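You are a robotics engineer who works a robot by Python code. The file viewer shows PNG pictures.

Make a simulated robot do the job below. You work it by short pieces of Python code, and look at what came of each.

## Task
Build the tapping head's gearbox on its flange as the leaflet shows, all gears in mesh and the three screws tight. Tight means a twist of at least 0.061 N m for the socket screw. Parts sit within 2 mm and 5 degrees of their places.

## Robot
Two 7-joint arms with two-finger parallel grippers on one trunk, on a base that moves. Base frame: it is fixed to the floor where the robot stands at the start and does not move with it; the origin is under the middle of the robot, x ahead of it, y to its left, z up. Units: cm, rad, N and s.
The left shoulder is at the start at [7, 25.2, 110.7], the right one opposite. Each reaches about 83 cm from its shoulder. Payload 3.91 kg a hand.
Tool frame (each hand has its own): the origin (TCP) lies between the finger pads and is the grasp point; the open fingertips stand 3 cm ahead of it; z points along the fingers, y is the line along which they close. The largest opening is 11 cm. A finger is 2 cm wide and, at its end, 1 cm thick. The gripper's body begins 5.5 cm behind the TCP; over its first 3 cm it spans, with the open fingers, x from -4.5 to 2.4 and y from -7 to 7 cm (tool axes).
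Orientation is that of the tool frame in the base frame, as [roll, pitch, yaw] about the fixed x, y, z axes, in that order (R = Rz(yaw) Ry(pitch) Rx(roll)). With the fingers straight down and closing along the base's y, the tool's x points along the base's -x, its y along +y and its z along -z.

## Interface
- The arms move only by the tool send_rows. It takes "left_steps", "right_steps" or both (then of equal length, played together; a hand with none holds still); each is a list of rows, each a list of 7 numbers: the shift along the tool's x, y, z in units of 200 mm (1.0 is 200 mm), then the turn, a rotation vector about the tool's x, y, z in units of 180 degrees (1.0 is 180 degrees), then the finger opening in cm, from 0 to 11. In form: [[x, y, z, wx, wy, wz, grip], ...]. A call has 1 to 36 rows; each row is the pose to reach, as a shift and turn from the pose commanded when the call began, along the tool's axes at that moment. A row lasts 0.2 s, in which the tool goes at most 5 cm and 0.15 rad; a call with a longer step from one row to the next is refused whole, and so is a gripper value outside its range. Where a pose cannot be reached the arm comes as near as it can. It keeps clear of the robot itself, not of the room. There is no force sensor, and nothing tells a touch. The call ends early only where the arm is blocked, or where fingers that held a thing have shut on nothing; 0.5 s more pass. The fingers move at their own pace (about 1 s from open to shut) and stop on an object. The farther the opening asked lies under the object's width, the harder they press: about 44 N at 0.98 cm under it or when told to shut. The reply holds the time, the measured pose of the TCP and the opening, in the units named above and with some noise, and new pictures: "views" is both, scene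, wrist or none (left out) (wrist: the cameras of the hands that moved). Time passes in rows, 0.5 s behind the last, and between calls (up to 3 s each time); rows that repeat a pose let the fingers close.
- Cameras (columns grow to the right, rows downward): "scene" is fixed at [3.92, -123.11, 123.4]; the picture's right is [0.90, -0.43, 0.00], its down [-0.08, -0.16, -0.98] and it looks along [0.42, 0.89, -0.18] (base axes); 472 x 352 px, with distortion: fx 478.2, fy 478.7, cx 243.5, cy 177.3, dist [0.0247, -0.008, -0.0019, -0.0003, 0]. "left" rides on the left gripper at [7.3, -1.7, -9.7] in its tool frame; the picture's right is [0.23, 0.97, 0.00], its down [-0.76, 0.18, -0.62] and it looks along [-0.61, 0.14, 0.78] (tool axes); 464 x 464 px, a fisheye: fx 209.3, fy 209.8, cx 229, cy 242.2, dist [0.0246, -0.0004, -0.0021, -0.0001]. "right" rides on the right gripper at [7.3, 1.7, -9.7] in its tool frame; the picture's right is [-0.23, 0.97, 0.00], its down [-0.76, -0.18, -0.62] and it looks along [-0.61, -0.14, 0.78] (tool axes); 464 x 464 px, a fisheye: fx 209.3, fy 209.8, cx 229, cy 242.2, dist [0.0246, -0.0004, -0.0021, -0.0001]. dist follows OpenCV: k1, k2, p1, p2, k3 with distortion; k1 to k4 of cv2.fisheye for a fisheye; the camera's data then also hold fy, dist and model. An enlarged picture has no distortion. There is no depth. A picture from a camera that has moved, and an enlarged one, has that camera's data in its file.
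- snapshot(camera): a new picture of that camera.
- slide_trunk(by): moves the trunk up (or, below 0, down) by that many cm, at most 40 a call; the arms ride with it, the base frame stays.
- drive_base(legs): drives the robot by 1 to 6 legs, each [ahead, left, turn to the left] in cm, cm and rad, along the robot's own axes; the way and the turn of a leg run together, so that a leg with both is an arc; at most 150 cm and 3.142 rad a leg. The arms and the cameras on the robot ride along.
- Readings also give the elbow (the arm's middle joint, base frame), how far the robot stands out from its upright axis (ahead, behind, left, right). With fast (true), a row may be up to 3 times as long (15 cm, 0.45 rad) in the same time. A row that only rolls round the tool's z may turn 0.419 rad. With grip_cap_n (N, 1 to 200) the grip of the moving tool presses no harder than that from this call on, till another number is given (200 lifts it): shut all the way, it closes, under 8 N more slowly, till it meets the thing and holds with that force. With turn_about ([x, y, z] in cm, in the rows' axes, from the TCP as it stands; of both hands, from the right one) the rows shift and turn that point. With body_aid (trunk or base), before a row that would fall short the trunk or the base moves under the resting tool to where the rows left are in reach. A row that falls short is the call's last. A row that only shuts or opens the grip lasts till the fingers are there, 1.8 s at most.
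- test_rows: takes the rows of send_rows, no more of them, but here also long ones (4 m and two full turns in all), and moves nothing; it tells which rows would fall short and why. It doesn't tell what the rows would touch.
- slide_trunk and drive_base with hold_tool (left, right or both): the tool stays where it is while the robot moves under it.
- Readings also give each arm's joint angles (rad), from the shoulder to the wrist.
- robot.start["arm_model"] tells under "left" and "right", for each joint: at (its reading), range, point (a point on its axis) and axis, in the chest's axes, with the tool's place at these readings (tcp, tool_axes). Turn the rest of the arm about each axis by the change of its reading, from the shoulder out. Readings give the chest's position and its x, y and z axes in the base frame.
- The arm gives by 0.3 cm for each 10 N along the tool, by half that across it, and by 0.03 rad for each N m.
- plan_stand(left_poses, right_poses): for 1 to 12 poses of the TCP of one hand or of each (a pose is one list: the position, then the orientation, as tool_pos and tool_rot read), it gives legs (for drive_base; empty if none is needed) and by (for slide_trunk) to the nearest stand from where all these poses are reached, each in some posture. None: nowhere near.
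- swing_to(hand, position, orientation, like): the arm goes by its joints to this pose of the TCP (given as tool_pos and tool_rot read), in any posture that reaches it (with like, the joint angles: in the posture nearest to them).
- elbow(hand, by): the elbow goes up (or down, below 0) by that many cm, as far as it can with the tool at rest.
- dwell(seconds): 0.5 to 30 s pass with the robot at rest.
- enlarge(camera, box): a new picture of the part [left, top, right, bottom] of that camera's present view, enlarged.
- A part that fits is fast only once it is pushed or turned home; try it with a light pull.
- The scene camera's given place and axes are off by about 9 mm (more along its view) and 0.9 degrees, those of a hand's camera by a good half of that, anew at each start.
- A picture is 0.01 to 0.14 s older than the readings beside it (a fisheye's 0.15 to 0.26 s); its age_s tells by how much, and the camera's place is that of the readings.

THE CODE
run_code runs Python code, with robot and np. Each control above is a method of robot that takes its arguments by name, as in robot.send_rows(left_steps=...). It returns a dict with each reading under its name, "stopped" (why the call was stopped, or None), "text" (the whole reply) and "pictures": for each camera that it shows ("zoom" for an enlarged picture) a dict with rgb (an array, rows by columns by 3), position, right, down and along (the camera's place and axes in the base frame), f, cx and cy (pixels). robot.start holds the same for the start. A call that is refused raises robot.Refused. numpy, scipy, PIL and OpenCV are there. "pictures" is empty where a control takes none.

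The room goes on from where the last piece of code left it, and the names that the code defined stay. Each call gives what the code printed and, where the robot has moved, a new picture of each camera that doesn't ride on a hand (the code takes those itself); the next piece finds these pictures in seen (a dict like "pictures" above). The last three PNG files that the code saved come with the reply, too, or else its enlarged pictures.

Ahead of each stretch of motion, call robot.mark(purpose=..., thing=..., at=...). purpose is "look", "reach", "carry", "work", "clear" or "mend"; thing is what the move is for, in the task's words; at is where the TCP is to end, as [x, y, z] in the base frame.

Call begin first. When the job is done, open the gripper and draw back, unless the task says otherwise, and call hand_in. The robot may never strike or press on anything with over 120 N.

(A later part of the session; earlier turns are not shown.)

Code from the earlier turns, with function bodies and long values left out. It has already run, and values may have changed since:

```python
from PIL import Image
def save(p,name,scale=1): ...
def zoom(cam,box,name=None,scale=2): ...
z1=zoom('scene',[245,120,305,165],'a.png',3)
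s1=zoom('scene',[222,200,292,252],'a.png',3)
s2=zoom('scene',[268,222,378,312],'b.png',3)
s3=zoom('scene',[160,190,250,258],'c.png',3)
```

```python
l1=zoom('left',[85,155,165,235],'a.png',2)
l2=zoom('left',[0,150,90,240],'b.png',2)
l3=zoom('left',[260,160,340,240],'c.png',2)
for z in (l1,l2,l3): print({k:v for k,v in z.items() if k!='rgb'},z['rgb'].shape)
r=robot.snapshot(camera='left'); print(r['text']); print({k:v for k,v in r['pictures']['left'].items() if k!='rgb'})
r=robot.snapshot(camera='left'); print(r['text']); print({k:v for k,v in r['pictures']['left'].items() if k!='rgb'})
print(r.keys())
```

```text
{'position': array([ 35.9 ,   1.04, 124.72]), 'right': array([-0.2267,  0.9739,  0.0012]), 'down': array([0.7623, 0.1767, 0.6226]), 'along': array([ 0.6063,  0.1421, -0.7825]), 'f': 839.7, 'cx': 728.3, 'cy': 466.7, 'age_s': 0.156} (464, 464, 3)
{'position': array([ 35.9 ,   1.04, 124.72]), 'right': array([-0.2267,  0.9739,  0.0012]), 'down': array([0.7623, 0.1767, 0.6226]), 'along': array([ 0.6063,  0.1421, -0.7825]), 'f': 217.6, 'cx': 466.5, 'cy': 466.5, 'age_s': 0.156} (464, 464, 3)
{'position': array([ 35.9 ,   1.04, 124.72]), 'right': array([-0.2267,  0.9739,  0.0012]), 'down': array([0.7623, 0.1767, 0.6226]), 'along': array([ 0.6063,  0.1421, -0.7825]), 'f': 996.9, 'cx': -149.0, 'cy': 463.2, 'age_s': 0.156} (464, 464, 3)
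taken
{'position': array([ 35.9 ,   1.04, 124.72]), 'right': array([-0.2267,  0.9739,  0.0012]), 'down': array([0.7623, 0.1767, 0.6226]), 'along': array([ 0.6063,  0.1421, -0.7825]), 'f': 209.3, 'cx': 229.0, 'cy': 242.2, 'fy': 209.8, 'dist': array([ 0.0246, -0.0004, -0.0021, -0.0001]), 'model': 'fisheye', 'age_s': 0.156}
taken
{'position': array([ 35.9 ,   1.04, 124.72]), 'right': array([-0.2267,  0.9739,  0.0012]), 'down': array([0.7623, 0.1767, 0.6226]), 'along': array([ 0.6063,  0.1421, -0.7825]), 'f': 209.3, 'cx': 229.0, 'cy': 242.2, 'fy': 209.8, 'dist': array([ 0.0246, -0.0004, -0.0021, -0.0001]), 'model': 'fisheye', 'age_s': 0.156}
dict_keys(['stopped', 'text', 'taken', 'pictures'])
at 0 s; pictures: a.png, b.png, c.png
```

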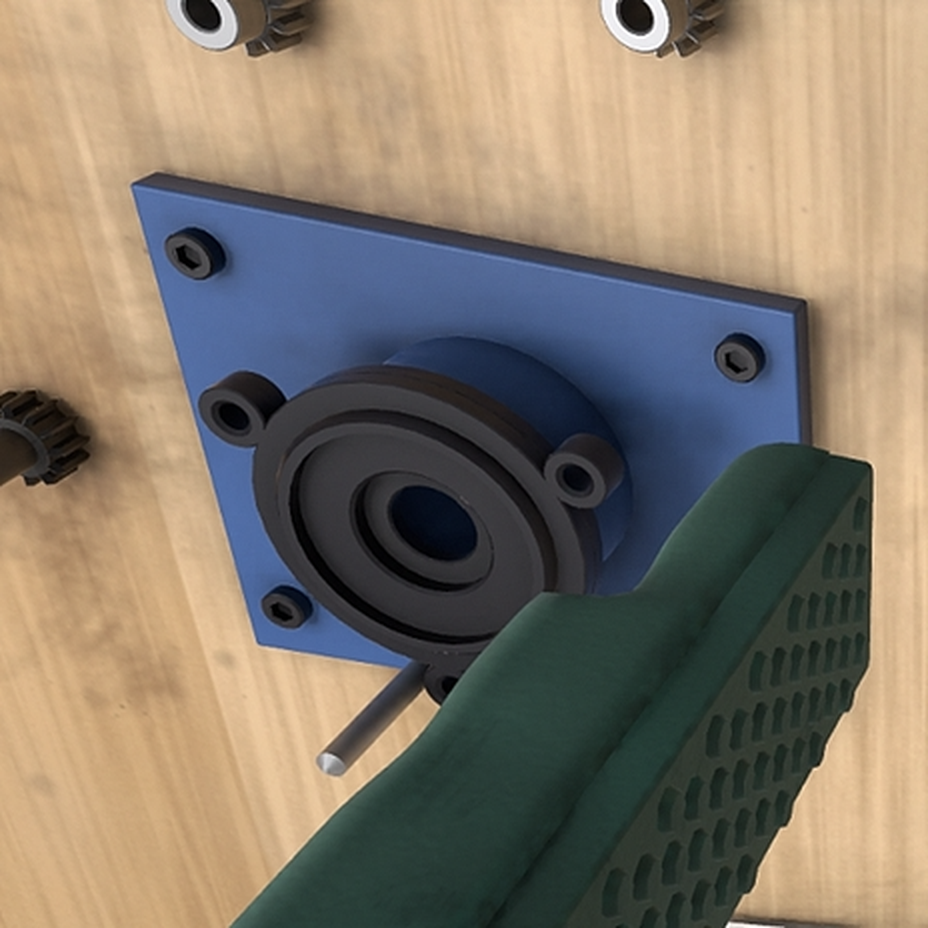

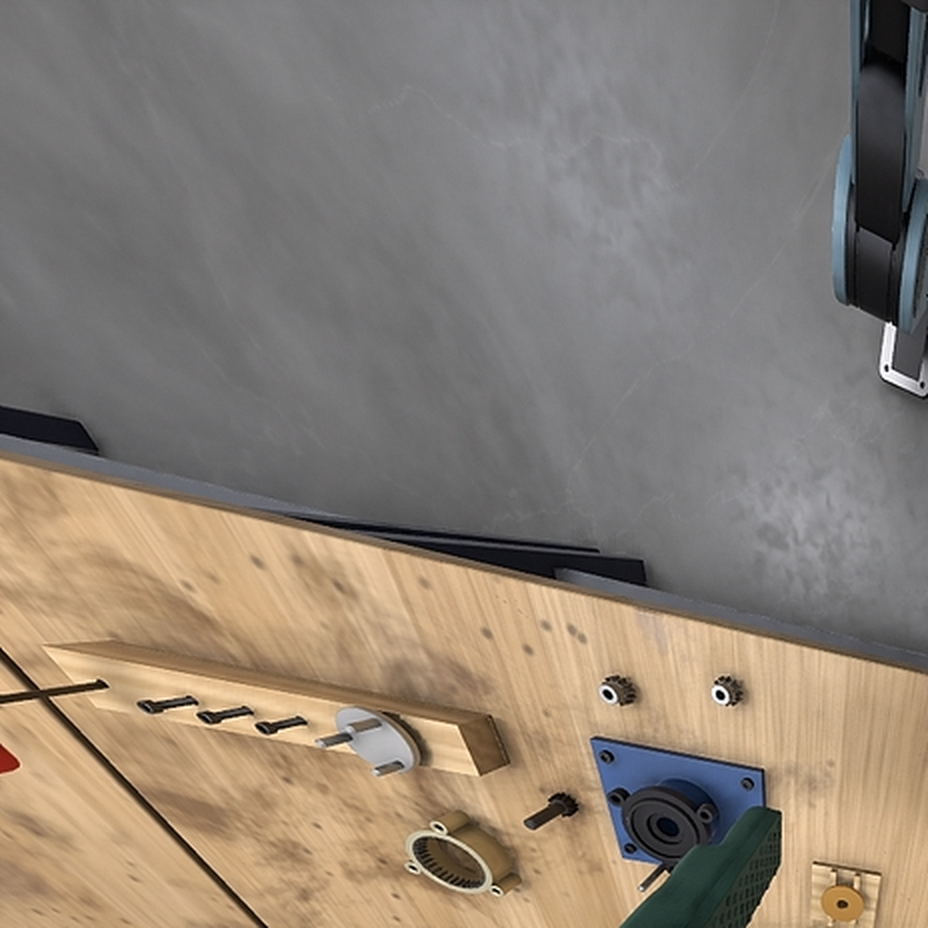

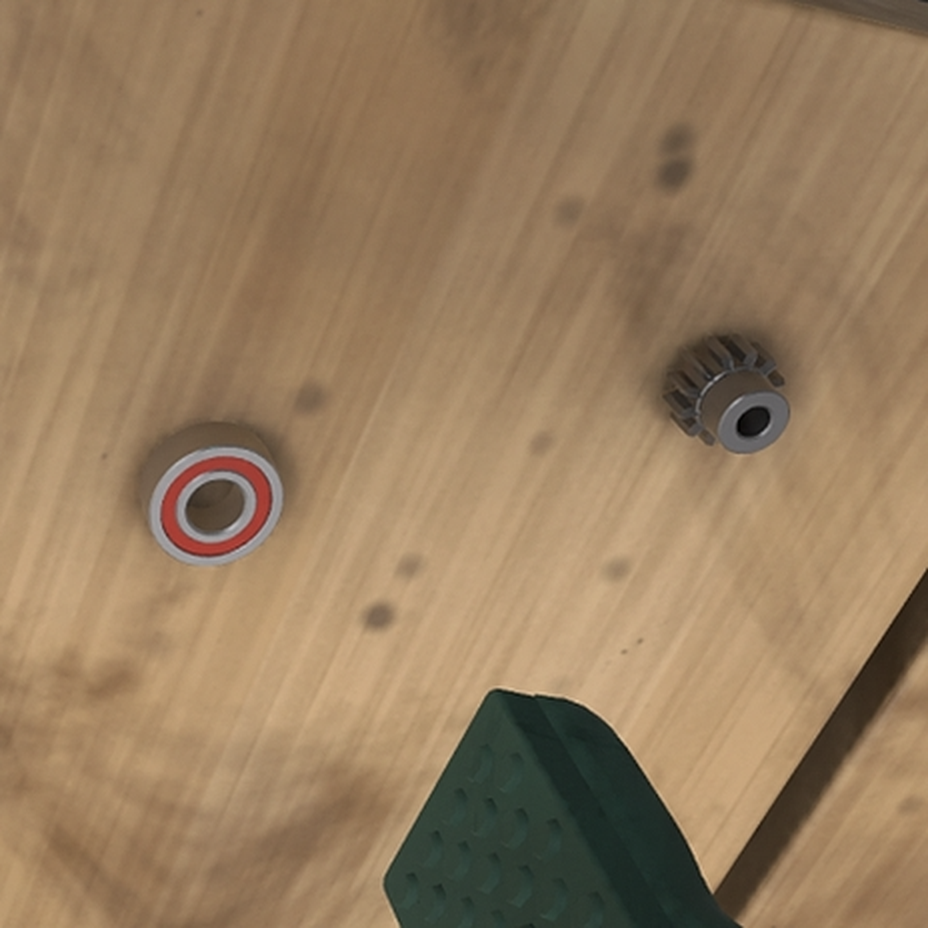

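```python
import cv2, pickle, os
from scipy.spatial.transform import Rotation as Rot
from scipy.optimize import least_squares
from PIL import ImageDraw
np.set_printoptions(precision=3,suppress=True,linewidth=160)
def camR(p):
    R=np.array([p['right'],p['down'],p['along']],float).T
    u,s,vt=np.linalg.svd(R); return u@vt
def ray(p,uv,scale=1):
    u=(uv[0]+0.5)/scale-0.5; v=(uv[1]+0.5)/scale-0.5
    d=np.array([(u-p['cx'])/p['f'],(v-p['cy'])/p.get('fy',p['f']),1.0])
    d=camR(p)@d
    return np.array(p['position'],float),d/np.linalg.norm(d)
def tri(rays):
    A=np.zeros((3,3));b=np.zeros(3)
    for o,d in rays:
        M=np.eye(3)-np.outer(d,d);A+=M;b+=M@o
    X=np.linalg.solve(A,b)
    return X,[round(float(np.linalg.norm(np.cross(X-o,d))),3) for o,d in rays]
def onz(r,z):
    o,d=r; return o+d*(z-o[2])/d[2]
for n,a,b in [('pin',(1062,151),(331,765)),('bolt--',(692,899),(188,257)),('bolt-+',(264,645),(737,361)),('ear-',(733,545),(229,413)),('ear+',(470,408),(573,478)),('c--',(655,988),(132,185)),('c-+',(145,673),(795,312)),('plB',(212,861),(202,13))]:
    print(n,*tri([ray(s1,a,3),ray(l1,b,2)]))
print('plA',*tri([ray(s3,(819,684),3),ray(l1,(635,15),2)]))
print('plC',*tri([ray(s3,(217,184),3),ray(l3,(753,421),2)]))
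print('bear',*tri([ray(s3,(573,305),3),ray(l3,(216,506),2)]))
for n,a,b in [('sun',(304,131),(530,823)),('scr1',(542,350),(263,729)),('scr2',(662,412),(203,718)),('scr3',(791,480),(145,708)),('keyhole',(1006,750),(102,685)),('ringear',(755,374),(438,826)),('ringear2',(1131,404),(412,867))]:
    print(n,*tri([ray(s2,a,3),ray(l2,b,2)]))
print('washer',*tri([ray(s1,(662,343),3),ray(l2,(842,904),2)]))
r1=zoom('right',[262,208,342,288],'a.png',2)
r2=zoom('right',[190,232,268,310],'b.png',2)
r3=zoom('right',[130,232,208,310],'c.png',2)
```

```text
pin [ 61.86  -18.906  93.368] [0.558, 0.558]
bolt-- [ 53.982 -24.013  86.242] [0.553, 0.553]
bolt-+ [ 53.68  -12.182  86.21 ] [0.59, 0.59]
ear- [ 55.713 -21.674  89.757] [0.576, 0.576]
ear+ [ 55.562 -14.589  89.757] [0.558, 0.558]
c-- [ 52.866 -25.225  85.673] [0.559, 0.559]
c-+ [ 52.461 -11.023  85.679] [0.611, 0.611]
plB [ 48.477 -22.147  86.983] [0.572, 0.572]
plA [ 46.568 -13.662  87.005] [0.597, 0.597]
plC [48.323 25.401 87.034] [0.661, 0.661]
bear [52.984 16.054 85.928] [0.627, 0.627]
sun [ 59.767 -29.392  89.693] [0.602, 0.602]
scr1 [ 55.313 -45.023  90.724] [0.511, 0.511]
scr2 [ 55.362 -48.628  90.773] [0.492, 0.492]
scr3 [ 55.493 -52.138  90.752] [0.471, 0.471]
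keyhole [ 55.671 -57.688  88.262] [0.427, 0.427]
ringear [ 63.542 -39.805  87.315] [0.564, 0.564]
ringear2 [ 68.921 -44.234  87.346] [0.505, 0.505]
washer [64.408 -2.564 86.622] [0.576, 0.576]
at 0 s; pictures: a.png, b.png, c.png
```

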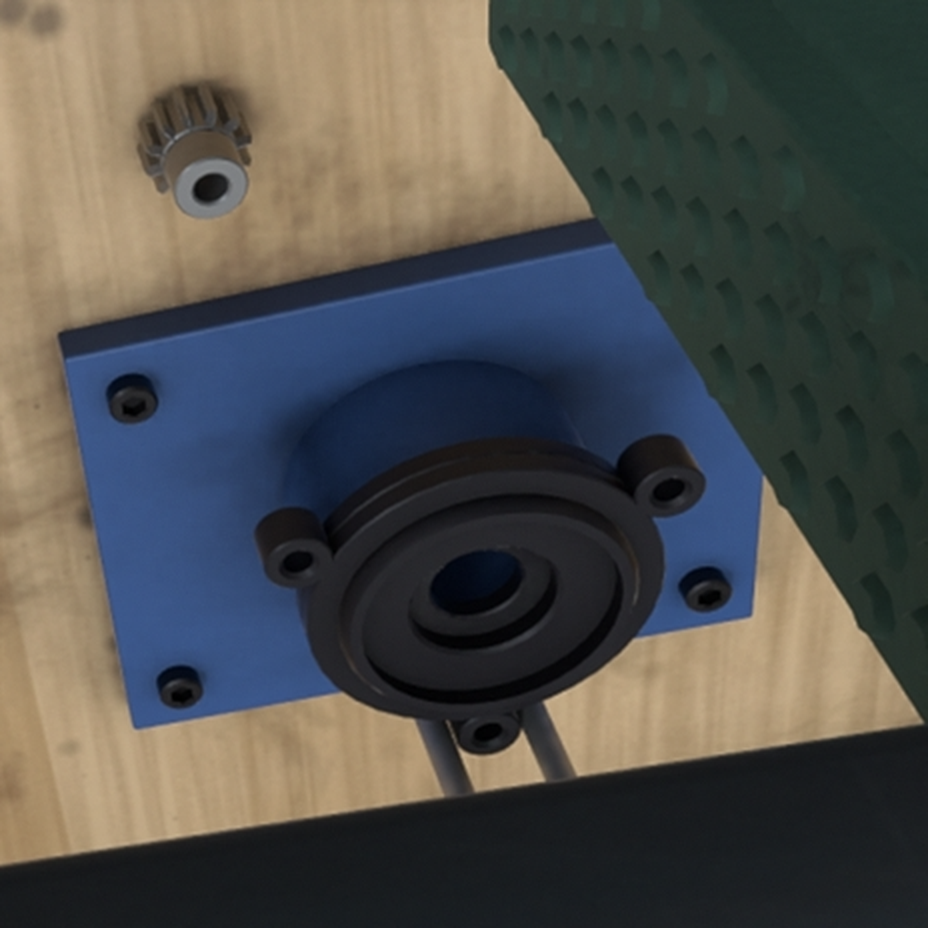

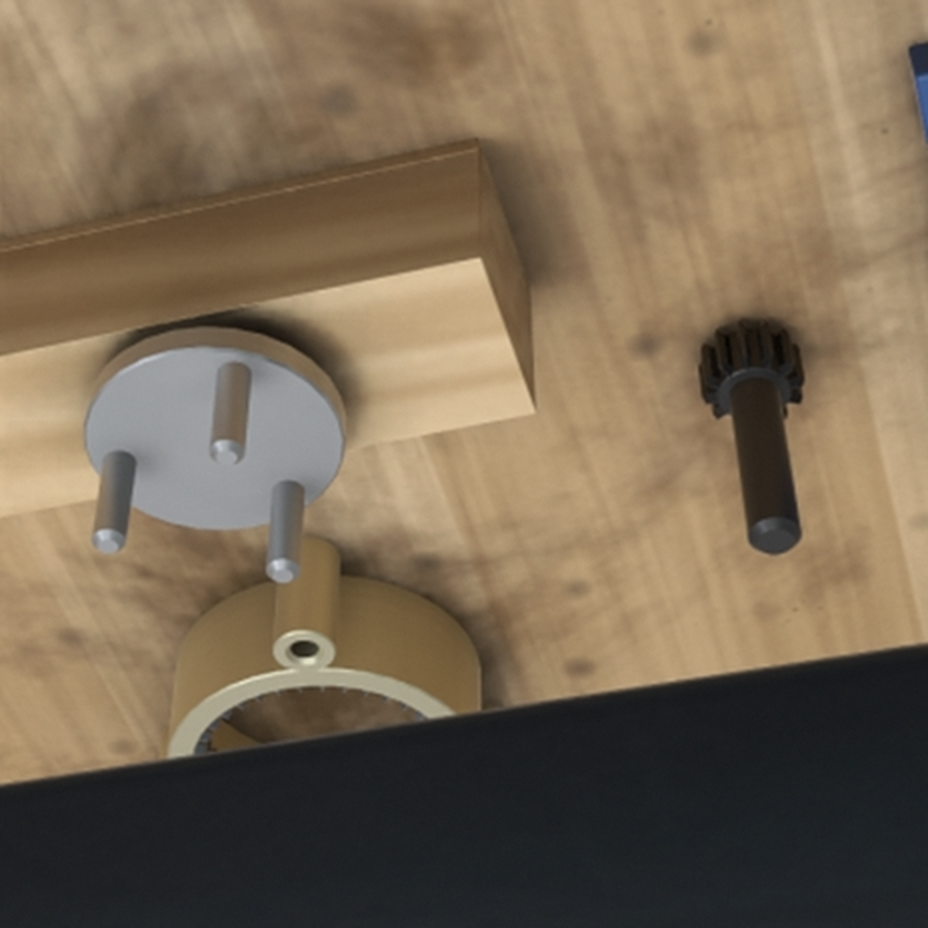

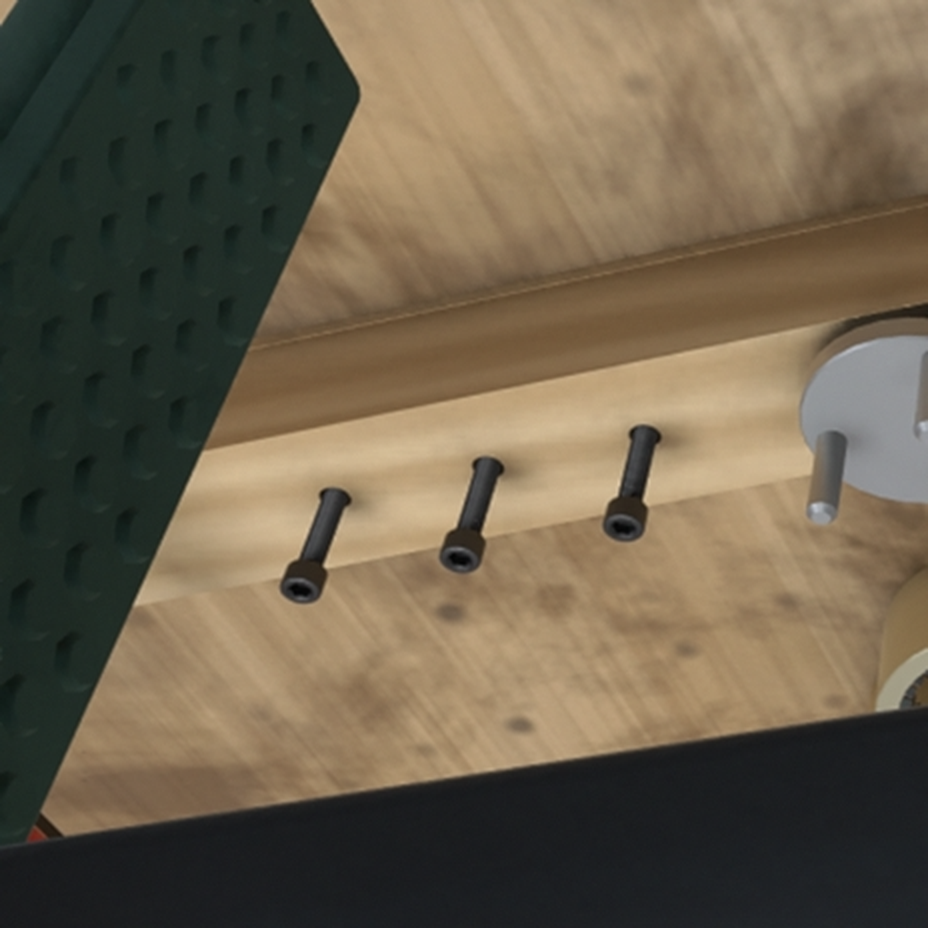

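```python
def mosaic(ps,name,scale=2,cols=2):
    ims=[Image.fromarray(np.asarray(p['rgb'] if isinstance(p,dict) else p).astype('uint8')) for p in ps]
    ims=[im.resize((int(im.width*scale),int(im.height*scale)),Image.LANCZOS) for im in ims]
    w=max(i.width for i in ims);h=max(i.height for i in ims)
    rows=(len(ims)+cols-1)//cols
    M=Image.new('RGB',(w*cols,h*rows))
    for k,im in enumerate(ims): M.paste(im,((k%cols)*w,(k//cols)*h))
    M.save(name)
lfa=zoom('left',[110,180,180,250]); lfb=zoom('left',[288,212,358,282])
rfa=zoom('right',[95,212,165,282]); rfb=zoom('right',[298,176,368,246])
mosaic([lfa,lfb],'a.png'); mosaic([rfa,rfb],'b.png')
sf=zoom('scene',[136,118,216,178],'c.png',3)
```

```text
at 0 s; pictures: a.png, b.png, c.png
```

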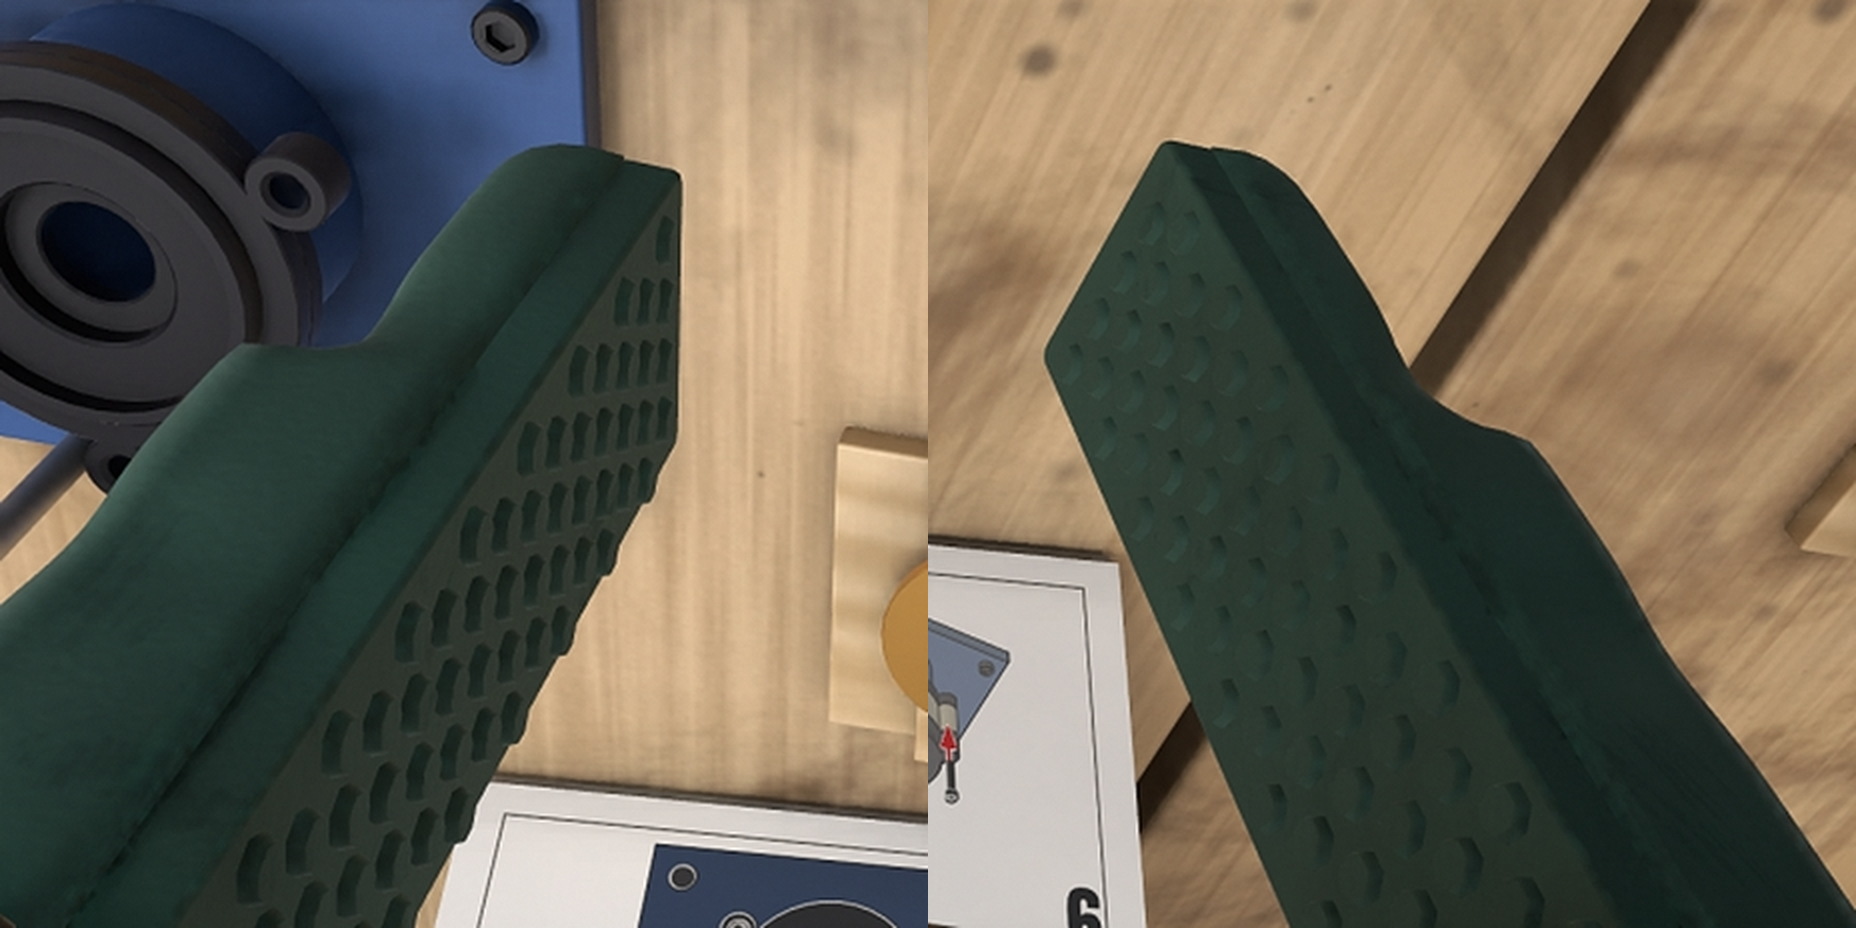

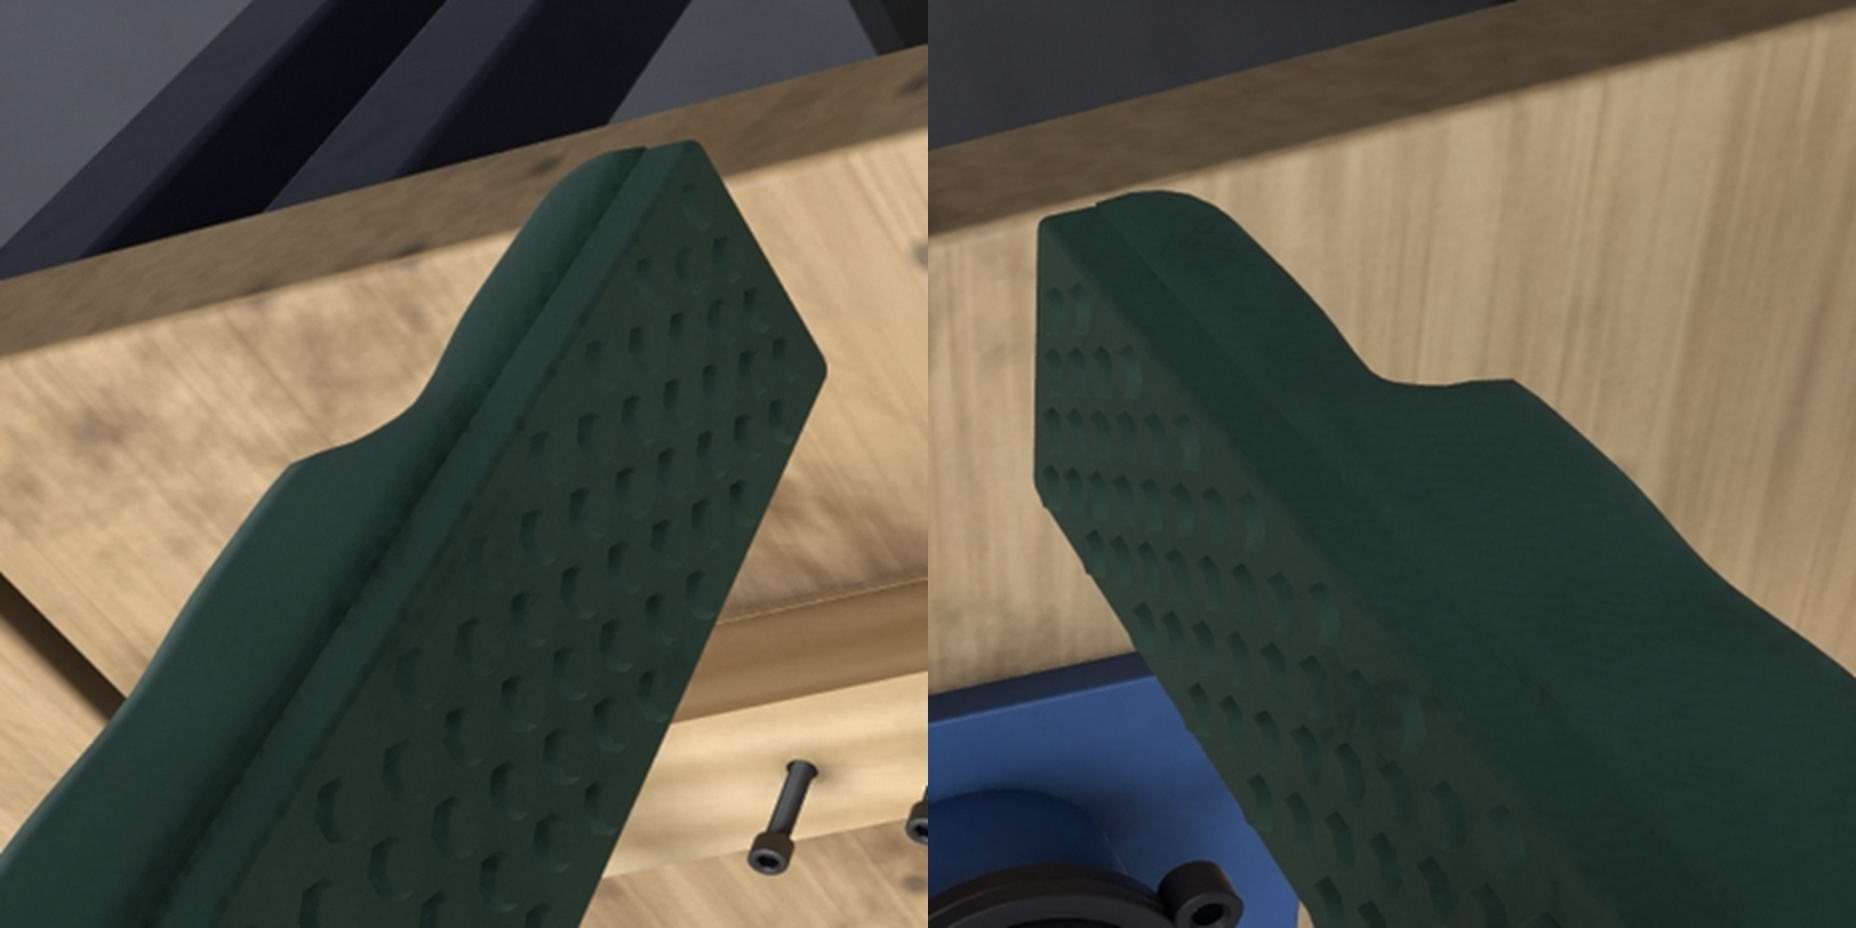

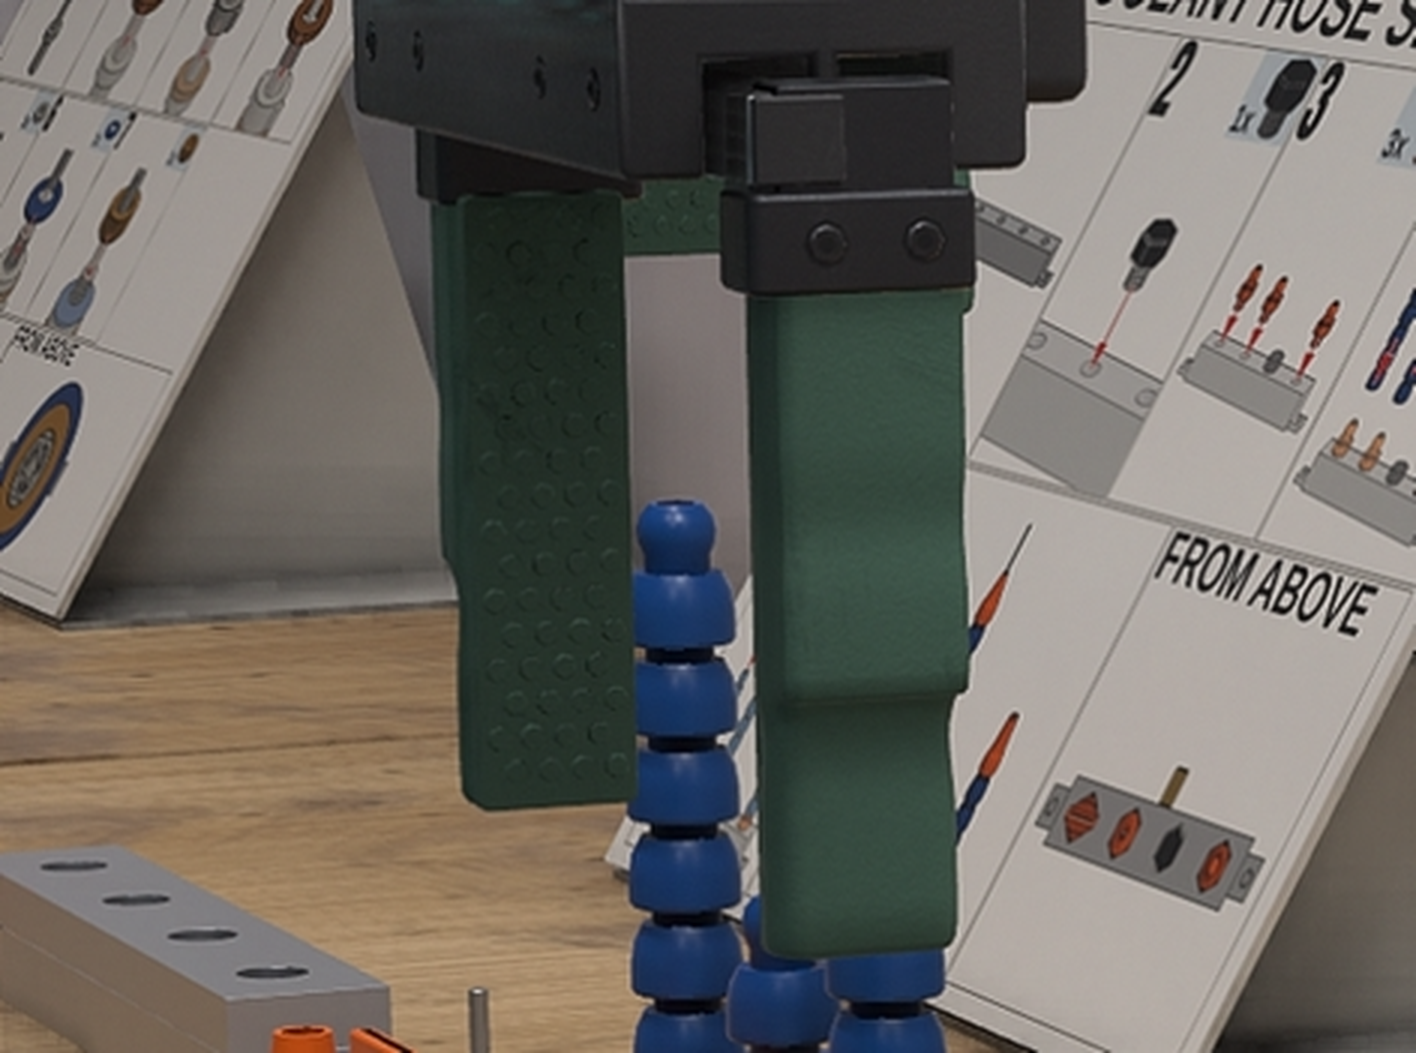

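```python
def orth(R):
    u,s,vt=np.linalg.svd(np.array(R,float)); return u@vt
MOUNT0={'right':(np.array([7.3,1.7,-9.7]),orth(np.array([[-0.229,0.9735,0],[-0.761,-0.179,-0.623],[-0.607,-0.143,0.782]]).T)),
        'left':(np.array([7.3,-1.7,-9.7]),orth(np.array([[0.229,0.9735,0],[-0.761,0.179,-0.623],[-0.607,0.143,0.782]]).T)),
        'scene':(np.array(s1['position'],float),camR(s1))}
MOUNT=dict(MOUNT0)
def rpy(r): return Rot.from_euler('xyz',r).as_matrix()
def rv(w): return Rot.from_rotvec(w).as_matrix()
def lg(R): return Rot.from_matrix(R).as_rotvec()
DOWN=np.diag([-1.,1,-1])
def cdir(p,uv,scale=1):
    u=(uv[0]+0.5)/scale-0.5; v=(uv[1]+0.5)/scale-0.5
    d=np.array([(u-p['cx'])/p['f'],(v-p['cy'])/p['f'],1.0]); return d/np.linalg.norm(d)
POSE0={('left',0):(np.array([43.16,2.65,115.13]),DOWN.copy(),0.06,0.002),('right',0):(np.array([31.88,-29.18,111.38]),DOWN.copy(),0.06,0.002)}
POSE={k:v[:2] for k,v in POSE0.items()}
OBS=[]  # (cam,state,dir,point,sigma)
PT={}
ZEQ=[]
def ob(cam,st,p,uv,name,scale,sig=None):
    OBS.append((cam,st,cdir(p,uv,scale),name,sig or (0.00015 if cam=='scene' else 0.0008)))
for n,uv in [('pinR',(1062,151)),('pinL',(981,117)),('b--',(692,899)),('b-+',(264,645)),('earR',(733,545)),('earL',(470,408)),('earF',(1012,414)),('c--',(655,988)),('c-+',(145,673)),('plB',(212,861)),('washer',(662,343))]: ob('scene',0,s1,uv,n,3)
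for n,uv in [('sun',(304,131)),('scr1',(542,350)),('scr2',(662,412)),('scr3',(791,480)),('keyhole',(1006,749)),('ringE1',(755,374)),('ringE2',(1131,404)),('cp1',(254,214)),('cp2',(398,191)),('cp3',(408,244)),('blk1',(105,316))]: ob('scene',0,s2,uv,n,3)
for n,uv in [('plA',(819,684)),('plC',(217,184)),('bear',(573,305))]: ob('scene',0,s3,uv,n,3)
for n,uv in [('pinR',(329,767)),('b--',(188,257)),('b-+',(737,361)),('b+-',(283,610)),('earR',(229,413)),('earL',(573,478)),('c--',(132,185)),('c-+',(795,312)),('c+-',(257,645)),('plB',(202,13)),('plA',(635,15))]: ob('left',0,l1,uv,n,2)
for n,uv in [('plC',(753,421)),('bear',(216,506))]: ob('left',0,l3,uv,n,2)
for n,uv in [('sun',(530,823)),('scr1',(263,729)),('scr2',(203,718)),('scr3',(145,708)),('keyhole',(102,685)),('ringE1',(438,826)),('ringE2',(412,867)),('washer',(842,904))]: ob('left',0,l2,uv,n,2,0.002)
for n,uv in [('plB',(210,187)),('b--',(133,403)),('b+-',(181,690)),('b++',(707,594)),('earR',(297,561)),('earL',(670,489)),('earF',(488,732)),('c--',(65,360)),('c+-',(135,728)),('c++',(752,615))]: ob('right',0,r1,uv,n,2)
for n,uv in [('sun',(774,538)),('cp1',(227,454)),('cp2',(283,574)),('cp3',(108,545)),('ringE1',(304,648)),('blk1',(481,259))]: ob('right',0,r2,uv,n,2)
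for n,uv in [('scr1',(623,526)),('scr2',(460,557)),('scr3',(300,588))]: ob('right',0,r3,uv,n,2)
# pad corners: ('pad',hand,state,sx,sy,width)
for cam,p,uv,sx,sy in [('left',lfa,(683,172),1,-1),('left',lfa,(677,441),-1,-1),('left',lfb,(238,139),1,1),('left',lfb,(114,355),-1,1),('right',rfa,(696,138),1,-1),('right',rfa,(829,369),-1,-1),('right',rfb,(110,219),1,1),('right',rfb,(106,487),-1,1)]:
    ob(cam,0,p,uv,('pad',cam,0,sx,sy,11.0),2,0.001)
ob('scene',0,sf,(484,810),('pad','right',0,1,1,11.0),3,0.0004); ob('scene',0,sf,(638,801),('pad','right',0,-1,1,11.0),3,0.0004)
ZEQ+= [['plA','plB','plC'],['b--','b-+','b+-','b++'],['c--','c-+','c+-','c++'],['earR','earL','earF'],['scr1','scr2','scr3'],['cp1','cp2','cp3'],['pinR','pinL'],['ringE1','ringE2']]
PAD=np.array([1.0,0.0,3.0])
def campose(cam,st,M=None,P=None):
    M=M or MOUNT; P=P or POSE
    if cam=='scene': return M['scene']
    p,R=P[(cam,st)]; mp,mR=M[cam]; return p+R@mp,R@mR
def BA(verbose=True):
    global PAD
    names=sorted({o[3] for o in OBS if isinstance(o[3],str)})
    for n in names:
        if n not in PT:
            rs=[(campose(o[0],o[1])[0],campose(o[0],o[1])[1]@o[2]) for o in OBS if o[3]==n]
            PT[n]=tri(rs)[0] if len(rs)>1 else onz(rs[0],88)
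    sts=sorted({(o[0],o[1]) for o in OBS if o[0]!='scene'}|{(o[3][1],o[3][2]) for o in OBS if not isinstance(o[3],str)})
    cams=['scene','left','right']
    P0=np.array([PT[n] for n in names])
    def unpack(x):
        M={c:(MOUNT0[c][0]+x[6*i:6*i+3],MOUNT0[c][1]@rv(x[6*i+3:6*i+6])) for i,c in enumerate(cams)}
        pad=x[18:21]; k=21
        P={s:(POSE0[s][0]+x[k+6*i:k+6*i+3],POSE0[s][1]@rv(x[k+6*i+3:k+6*i+6])) for i,s in enumerate(sts)}
        k+=6*len(sts)
        X={n:P0[i]+x[k+3*i:k+3*i+3] for i,n in enumerate(names)}
        return M,pad,P,X
    def res(x,detail=False):
        M,pad,P,X=unpack(x); r=[]
        CP={}
        for cam,st,d,n,sig in OBS:
            if (cam,st) not in CP: CP[(cam,st)]=campose(cam,st,M,P)
            o,R=CP[(cam,st)]
            if isinstance(n,str): Q=X[n]
            else:
                p,Rt=P[(n[1],n[2])]; Q=p+Rt@np.array([n[3]*pad[0],n[4]*(n[5]/2+pad[1]),pad[2]])
            e=R.T@(Q-o); e=e/np.linalg.norm(e)
            r.append((e-d)/sig)
        if detail: return r
        for i,c in enumerate(cams):
            sp,sr=(0.7,0.01) if c=='scene' else (0.35,0.006)
            r+= [x[6*i:6*i+3]/sp,x[6*i+3:6*i+6]/sr]
        r.append((pad-np.array([1,0,3.0]))/np.array([0.05,0.04,0.04])); k=21
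        for i,s in enumerate(sts): r+=[x[k+6*i:k+6*i+3]/POSE0[s][2],x[k+6*i+3:k+6*i+6]/POSE0[s][3]]
        k+=6*len(sts); r.append(x[k:]/50)
        for g in ZEQ:
            g=[n for n in g if n in X]
            if len(g)>1:
                zz=np.array([X[n][2] for n in g]); r.append((zz-zz.mean())/0.01)
        return np.concatenate(r)
    x0=np.zeros(21+6*len(sts)+3*len(names)); x0[18:21]=[1,0,3]
    s=least_squares(res,x0,method='lm')
    M,PAD,P,X=unpack(s.x); MOUNT.update(M); POSE.update(P); PT.update(X)
    sd=np.sqrt(np.diag(np.linalg.inv(s.jac.T@s.jac)))
    print('cost',2*s.cost,'n',len(OBS))
    for i,c in enumerate(cams): print(c,s.x[6*i:6*i+3],np.round(s.x[6*i+3:6*i+6]*1000,1),'sd',sd[6*i:6*i+3],np.round(sd[6*i+3:6*i+6]*1000,1))
    print('pad',PAD)
    for i,t in enumerate(sts): print(t,s.x[21+6*i:24+6*i],np.round(s.x[24+6*i:27+6*i]*1000,1))
    for o,e in zip(OBS,res(s.x,True)):
        if np.linalg.norm(e)>2.5: print('  big',o[0],o[1],o[3],np.linalg.norm(e).round(1))
    if verbose:
        k=21+6*len(sts)
        for i,n in enumerate(names): print(n,PT[n],sd[k+3*i:k+3*i+3])
BA()
print(robot.test_rows(left_steps=[[0,0,0.1,0,0,0,11]]))
```

```text
cost 55.650082796367485 n 75
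scene [-0.209  0.991  0.59 ] [-0.5 -6.3  0.7] sd [0.245 0.43  0.171] [1.4 1.9 2.3]
left [ 0.18  -0.473 -0.468] [ 0.5 -1.1 -1.5] sd [0.063 0.047 0.08 ] [3.6 2.5 1.4]
right [-0.491  0.062  0.588] [2.4 7.6 3.5] sd [0.048 0.054 0.075] [2.9 3.1 1.3]
pad [0.968 0.082 3.   ]
('left', 0) [-0.019 -0.008  0.029] [ 0.2  0.2 -0.5]
('right', 0) [ 0.021  0.001 -0.033] [-0.7  0.1  0.9]
b++ [ 61.32  -12.186  87.475] [0.155 0.112 0.13 ]
b+- [ 61.694 -23.654  87.473] [0.147 0.102 0.13 ]
b-+ [ 52.627 -12.38   87.475] [0.109 0.077 0.13 ]
b-- [ 52.993 -23.965  87.477] [0.111 0.089 0.13 ]
bear [51.767 15.244 87.187] [0.125 0.125 0.135]
blk1 [ 52.141 -33.172  89.334] [0.111 0.102 0.128]
c++ [ 62.841 -10.896  86.932] [0.164 0.118 0.131]
c+- [ 63.297 -24.791  86.932] [0.156 0.107 0.131]
c-+ [ 51.436 -11.253  86.934] [0.107 0.076 0.13 ]
c-- [ 51.919 -25.164  86.929] [0.109 0.09  0.131]
cp1 [ 52.694 -37.718  92.571] [0.112 0.11  0.121]
cp2 [ 55.783 -37.63   92.569] [0.123 0.114 0.122]
cp3 [ 54.327 -40.365  92.57 ] [0.119 0.121 0.121]
earF [ 60.519 -17.95   90.995] [0.133 0.097 0.124]
earL [ 54.471 -14.694  90.992] [0.109 0.078 0.123]
earR [ 54.69  -21.624  90.991] [0.11  0.084 0.123]
keyhole [ 54.856 -57.023  89.393] [0.165 0.211 0.149]
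pinL [ 60.634 -16.841  94.609] [0.14  0.134 0.122]
pinR [ 60.683 -18.869  94.609] [0.125 0.086 0.121]
plA [ 45.661 -13.875  88.194] [0.092 0.075 0.121]
plB [ 47.58  -22.189  88.192] [0.097 0.08  0.122]
plC [47.18  24.467 88.191] [0.122 0.157 0.122]
ringE1 [ 62.585 -39.337  88.561] [0.146 0.136 0.144]
ringE2 [ 67.874 -43.675  88.563] [0.174 0.161 0.145]
scr1 [ 54.458 -44.544  91.886] [0.121 0.139 0.125]
scr2 [ 54.57  -48.019  91.887] [0.124 0.151 0.125]
scr3 [ 54.676 -51.53   91.883] [0.126 0.164 0.125]
sun [ 58.767 -29.184  90.967] [0.128 0.102 0.13 ]
washer [63.039 -2.947 87.975] [0.15  0.118 0.146]
{'stopped': None, 'text': 'every row is in reach', 'every row is in reach': '', 'pictures': {}}
at 0 s; pictures: scene
```

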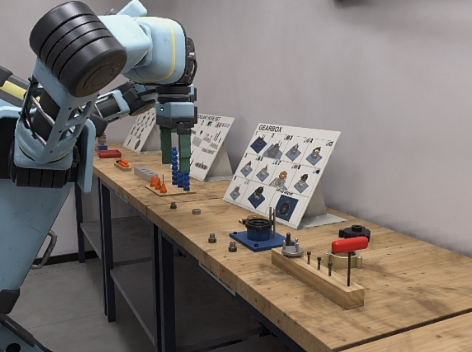

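```python
CUR={'left':POSE[('left',0)],'right':POSE[('right',0)]}   # best estimate of the present tool poses
def cam_now(cam):
    if cam=='scene': return MOUNT['scene']
    p,R=CUR[cam]; mp,mR=MOUNT[cam]; return p+R@mp,R@mR
def rawpix(cam,P):
    o,R=cam_now(cam); e=R.T@(np.asarray(P,float)-o)
    if cam=='scene':
        x,y=e[0]/e[2],e[1]/e[2]; r2=x*x+y*y; k=1+0.0247*r2-0.008*r2*r2; p1,p2=-0.0019,-0.0003
        xd=x*k+2*p1*x*y+p2*(r2+2*x*x); yd=y*k+p1*(r2+2*y*y)+2*p2*x*y
        return np.array([478.2*xd+243.5,478.7*yd+177.3]),478.2/e[2]
    r=np.hypot(e[0],e[1]); th=np.arctan2(r,e[2]); td=th*(1+0.0246*th**2-0.0004*th**4-0.0021*th**6-0.0001*th**8)
    return np.array([209.3*td*e[0]/r+229,209.8*td*e[1]/r+242.2]),209.3/np.linalg.norm(e)
def shot(cam,P,size,n=1):
    c,s=rawpix(cam,P); h=size*s/2
    if cam=='scene': h=max(h,24); box=[c[0]-h,c[1]-h*.745,c[0]+h,c[1]+h*.745]; W,H=472,352
    else: h=max(h,24); box=[c[0]-h,c[1]-h,c[0]+h,c[1]+h]; W,H=464,464
    box=[max(0,box[0]),max(0,box[1]),min(W,box[2]),min(H,box[3])]
    box=[int(round(b)) for b in box]
    z=dict(zoom(cam,box))
    if n>1: z['rgb']=np.mean([np.asarray(z['rgb'],float)]+[np.asarray(zoom(cam,box)['rgb'],float) for i in range(n-1)],0)
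    z['cam']=cam; z['o'],z['R']=cam_now(cam)
    if cam!='scene': z['tool']=CUR[cam]
    return z
def proj(z,P):
    e=(np.asarray(P,float)-z['o'])@z['R']
    return np.stack([z['f']*e[...,0]/e[...,2]+z['cx'],z['f']*e[...,1]/e[...,2]+z['cy']],-1)
def zray(z,uv,scale=1): return z['o'],z['R']@cdir(z,uv,scale)
def plane_view(z,C,ex,ey,half,N=900,gamma=1.0,grid=1.0,lab=None,curves=()):
    # picture on a plane through C: right = ex, up = ey
    C=np.asarray(C,float); t=(np.arange(N)+.5-N/2)*2*half/N
    A,B=np.meshgrid(t,-t); P=C+A[...,None]*ex+B[...,None]*ey
    uv=proj(z,P).astype('float32')
    im=cv2.remap(np.asarray(z['rgb'],'float32'),uv[...,0],uv[...,1],cv2.INTER_CUBIC)
    im=(255*(np.clip(im,0,255)/255)**gamma).astype('uint8'); I=Image.fromarray(im); D=ImageDraw.Draw(I,'RGBA')
    s=N/2/half; a0,b0,sa,sb=lab or (0,0,1,1)
    if grid:
        for g in np.arange(np.ceil((a0-half)/grid)*grid,a0+half,grid):
            x=N/2+sa*(g-a0)*s-.5; D.line([(x,0),(x,N)],fill=(0,255,255,70)); D.text((x+2,2),'%.1f'%g,fill=(255,255,0,255))
        for g in np.arange(np.ceil((b0-half)/grid)*grid,b0+half,grid):
            y=N/2-sb*(g-b0)*s-.5; D.line([(0,y),(N,y)],fill=(0,255,255,70)); D.text((2,y+1),'%.1f'%g,fill=(255,255,0,255))
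    nrm=np.cross(ex,ey)
    for cv in curves:
        col=(255,0,0,255)
        if isinstance(cv,tuple): cv,col=cv
        d=np.atleast_2d(cv)-z['o']; Q=z['o']+d*(((C-z['o'])@nrm)/(d@nrm))[:,None]-C
        for x,y in zip(N/2+(Q@ex)*s-.5,N/2-(Q@ey)*s-.5): D.rectangle([round(x-.5),round(y-.5),round(x-.5)+1,round(y-.5)+1],fill=col)
    return np.array(I)
EZ=np.array([0,0,1.])
def sidevec(o,C):
    d=np.asarray(C,float)-o; ex=np.cross(d,EZ); return ex/np.linalg.norm(ex)
def side(z,C,half,**k): return plane_view(z,C,sidevec(z['o'],C),EZ,half,lab=(0,C[2],1,1),**k)
def top(z,C,half,**k): return plane_view(z,C,np.array([0,-1.,0]),np.array([1.,0,0]),half,lab=(C[1],C[0],-1,1),**k)
def circ(c,r,z=None,n=72):
    t=np.arange(n)*2*np.pi/n
    return np.stack([c[0]+r*np.cos(t),c[1]+r*np.sin(t),np.full(n,c[2] if z is None else z)],-1)
F=(PT['earF']+PT['earL']+PT['earR'])/3; print(F)
def V(x,y,z): return np.array([x,y,z],float)
def at(P,z): return V(P[0],P[1],z)
CAR=(PT['cp1']+PT['cp2']+PT['cp3'])/3; print(CAR)
def sv(C,half,n=2,**k): return side(shot('scene',C,half*2/.745*1.02,n),C,half,**k)
mosaic([sv(at(PT['plB'],87),2,grid=.5,gamma=.8),sv(at(PT['bear'],86.8),2,grid=.5,gamma=.8)],'a.png',1)
mosaic([sv(at(F,91),5,gamma=.55),sv(at(CAR,90.5),3,grid=.5,gamma=.7)],'b.png',1)
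zr=shot('right',F,11,3); zl=shot('left',F,11,3)
mosaic([top(zr,F,5,gamma=.55),top(zl,F,5,gamma=.55)],'c.png',1)
```

```text
[ 56.56  -18.089  90.993]
[ 54.268 -38.571  92.57 ]
at 0 s; pictures: a.png, b.png, c.png
```

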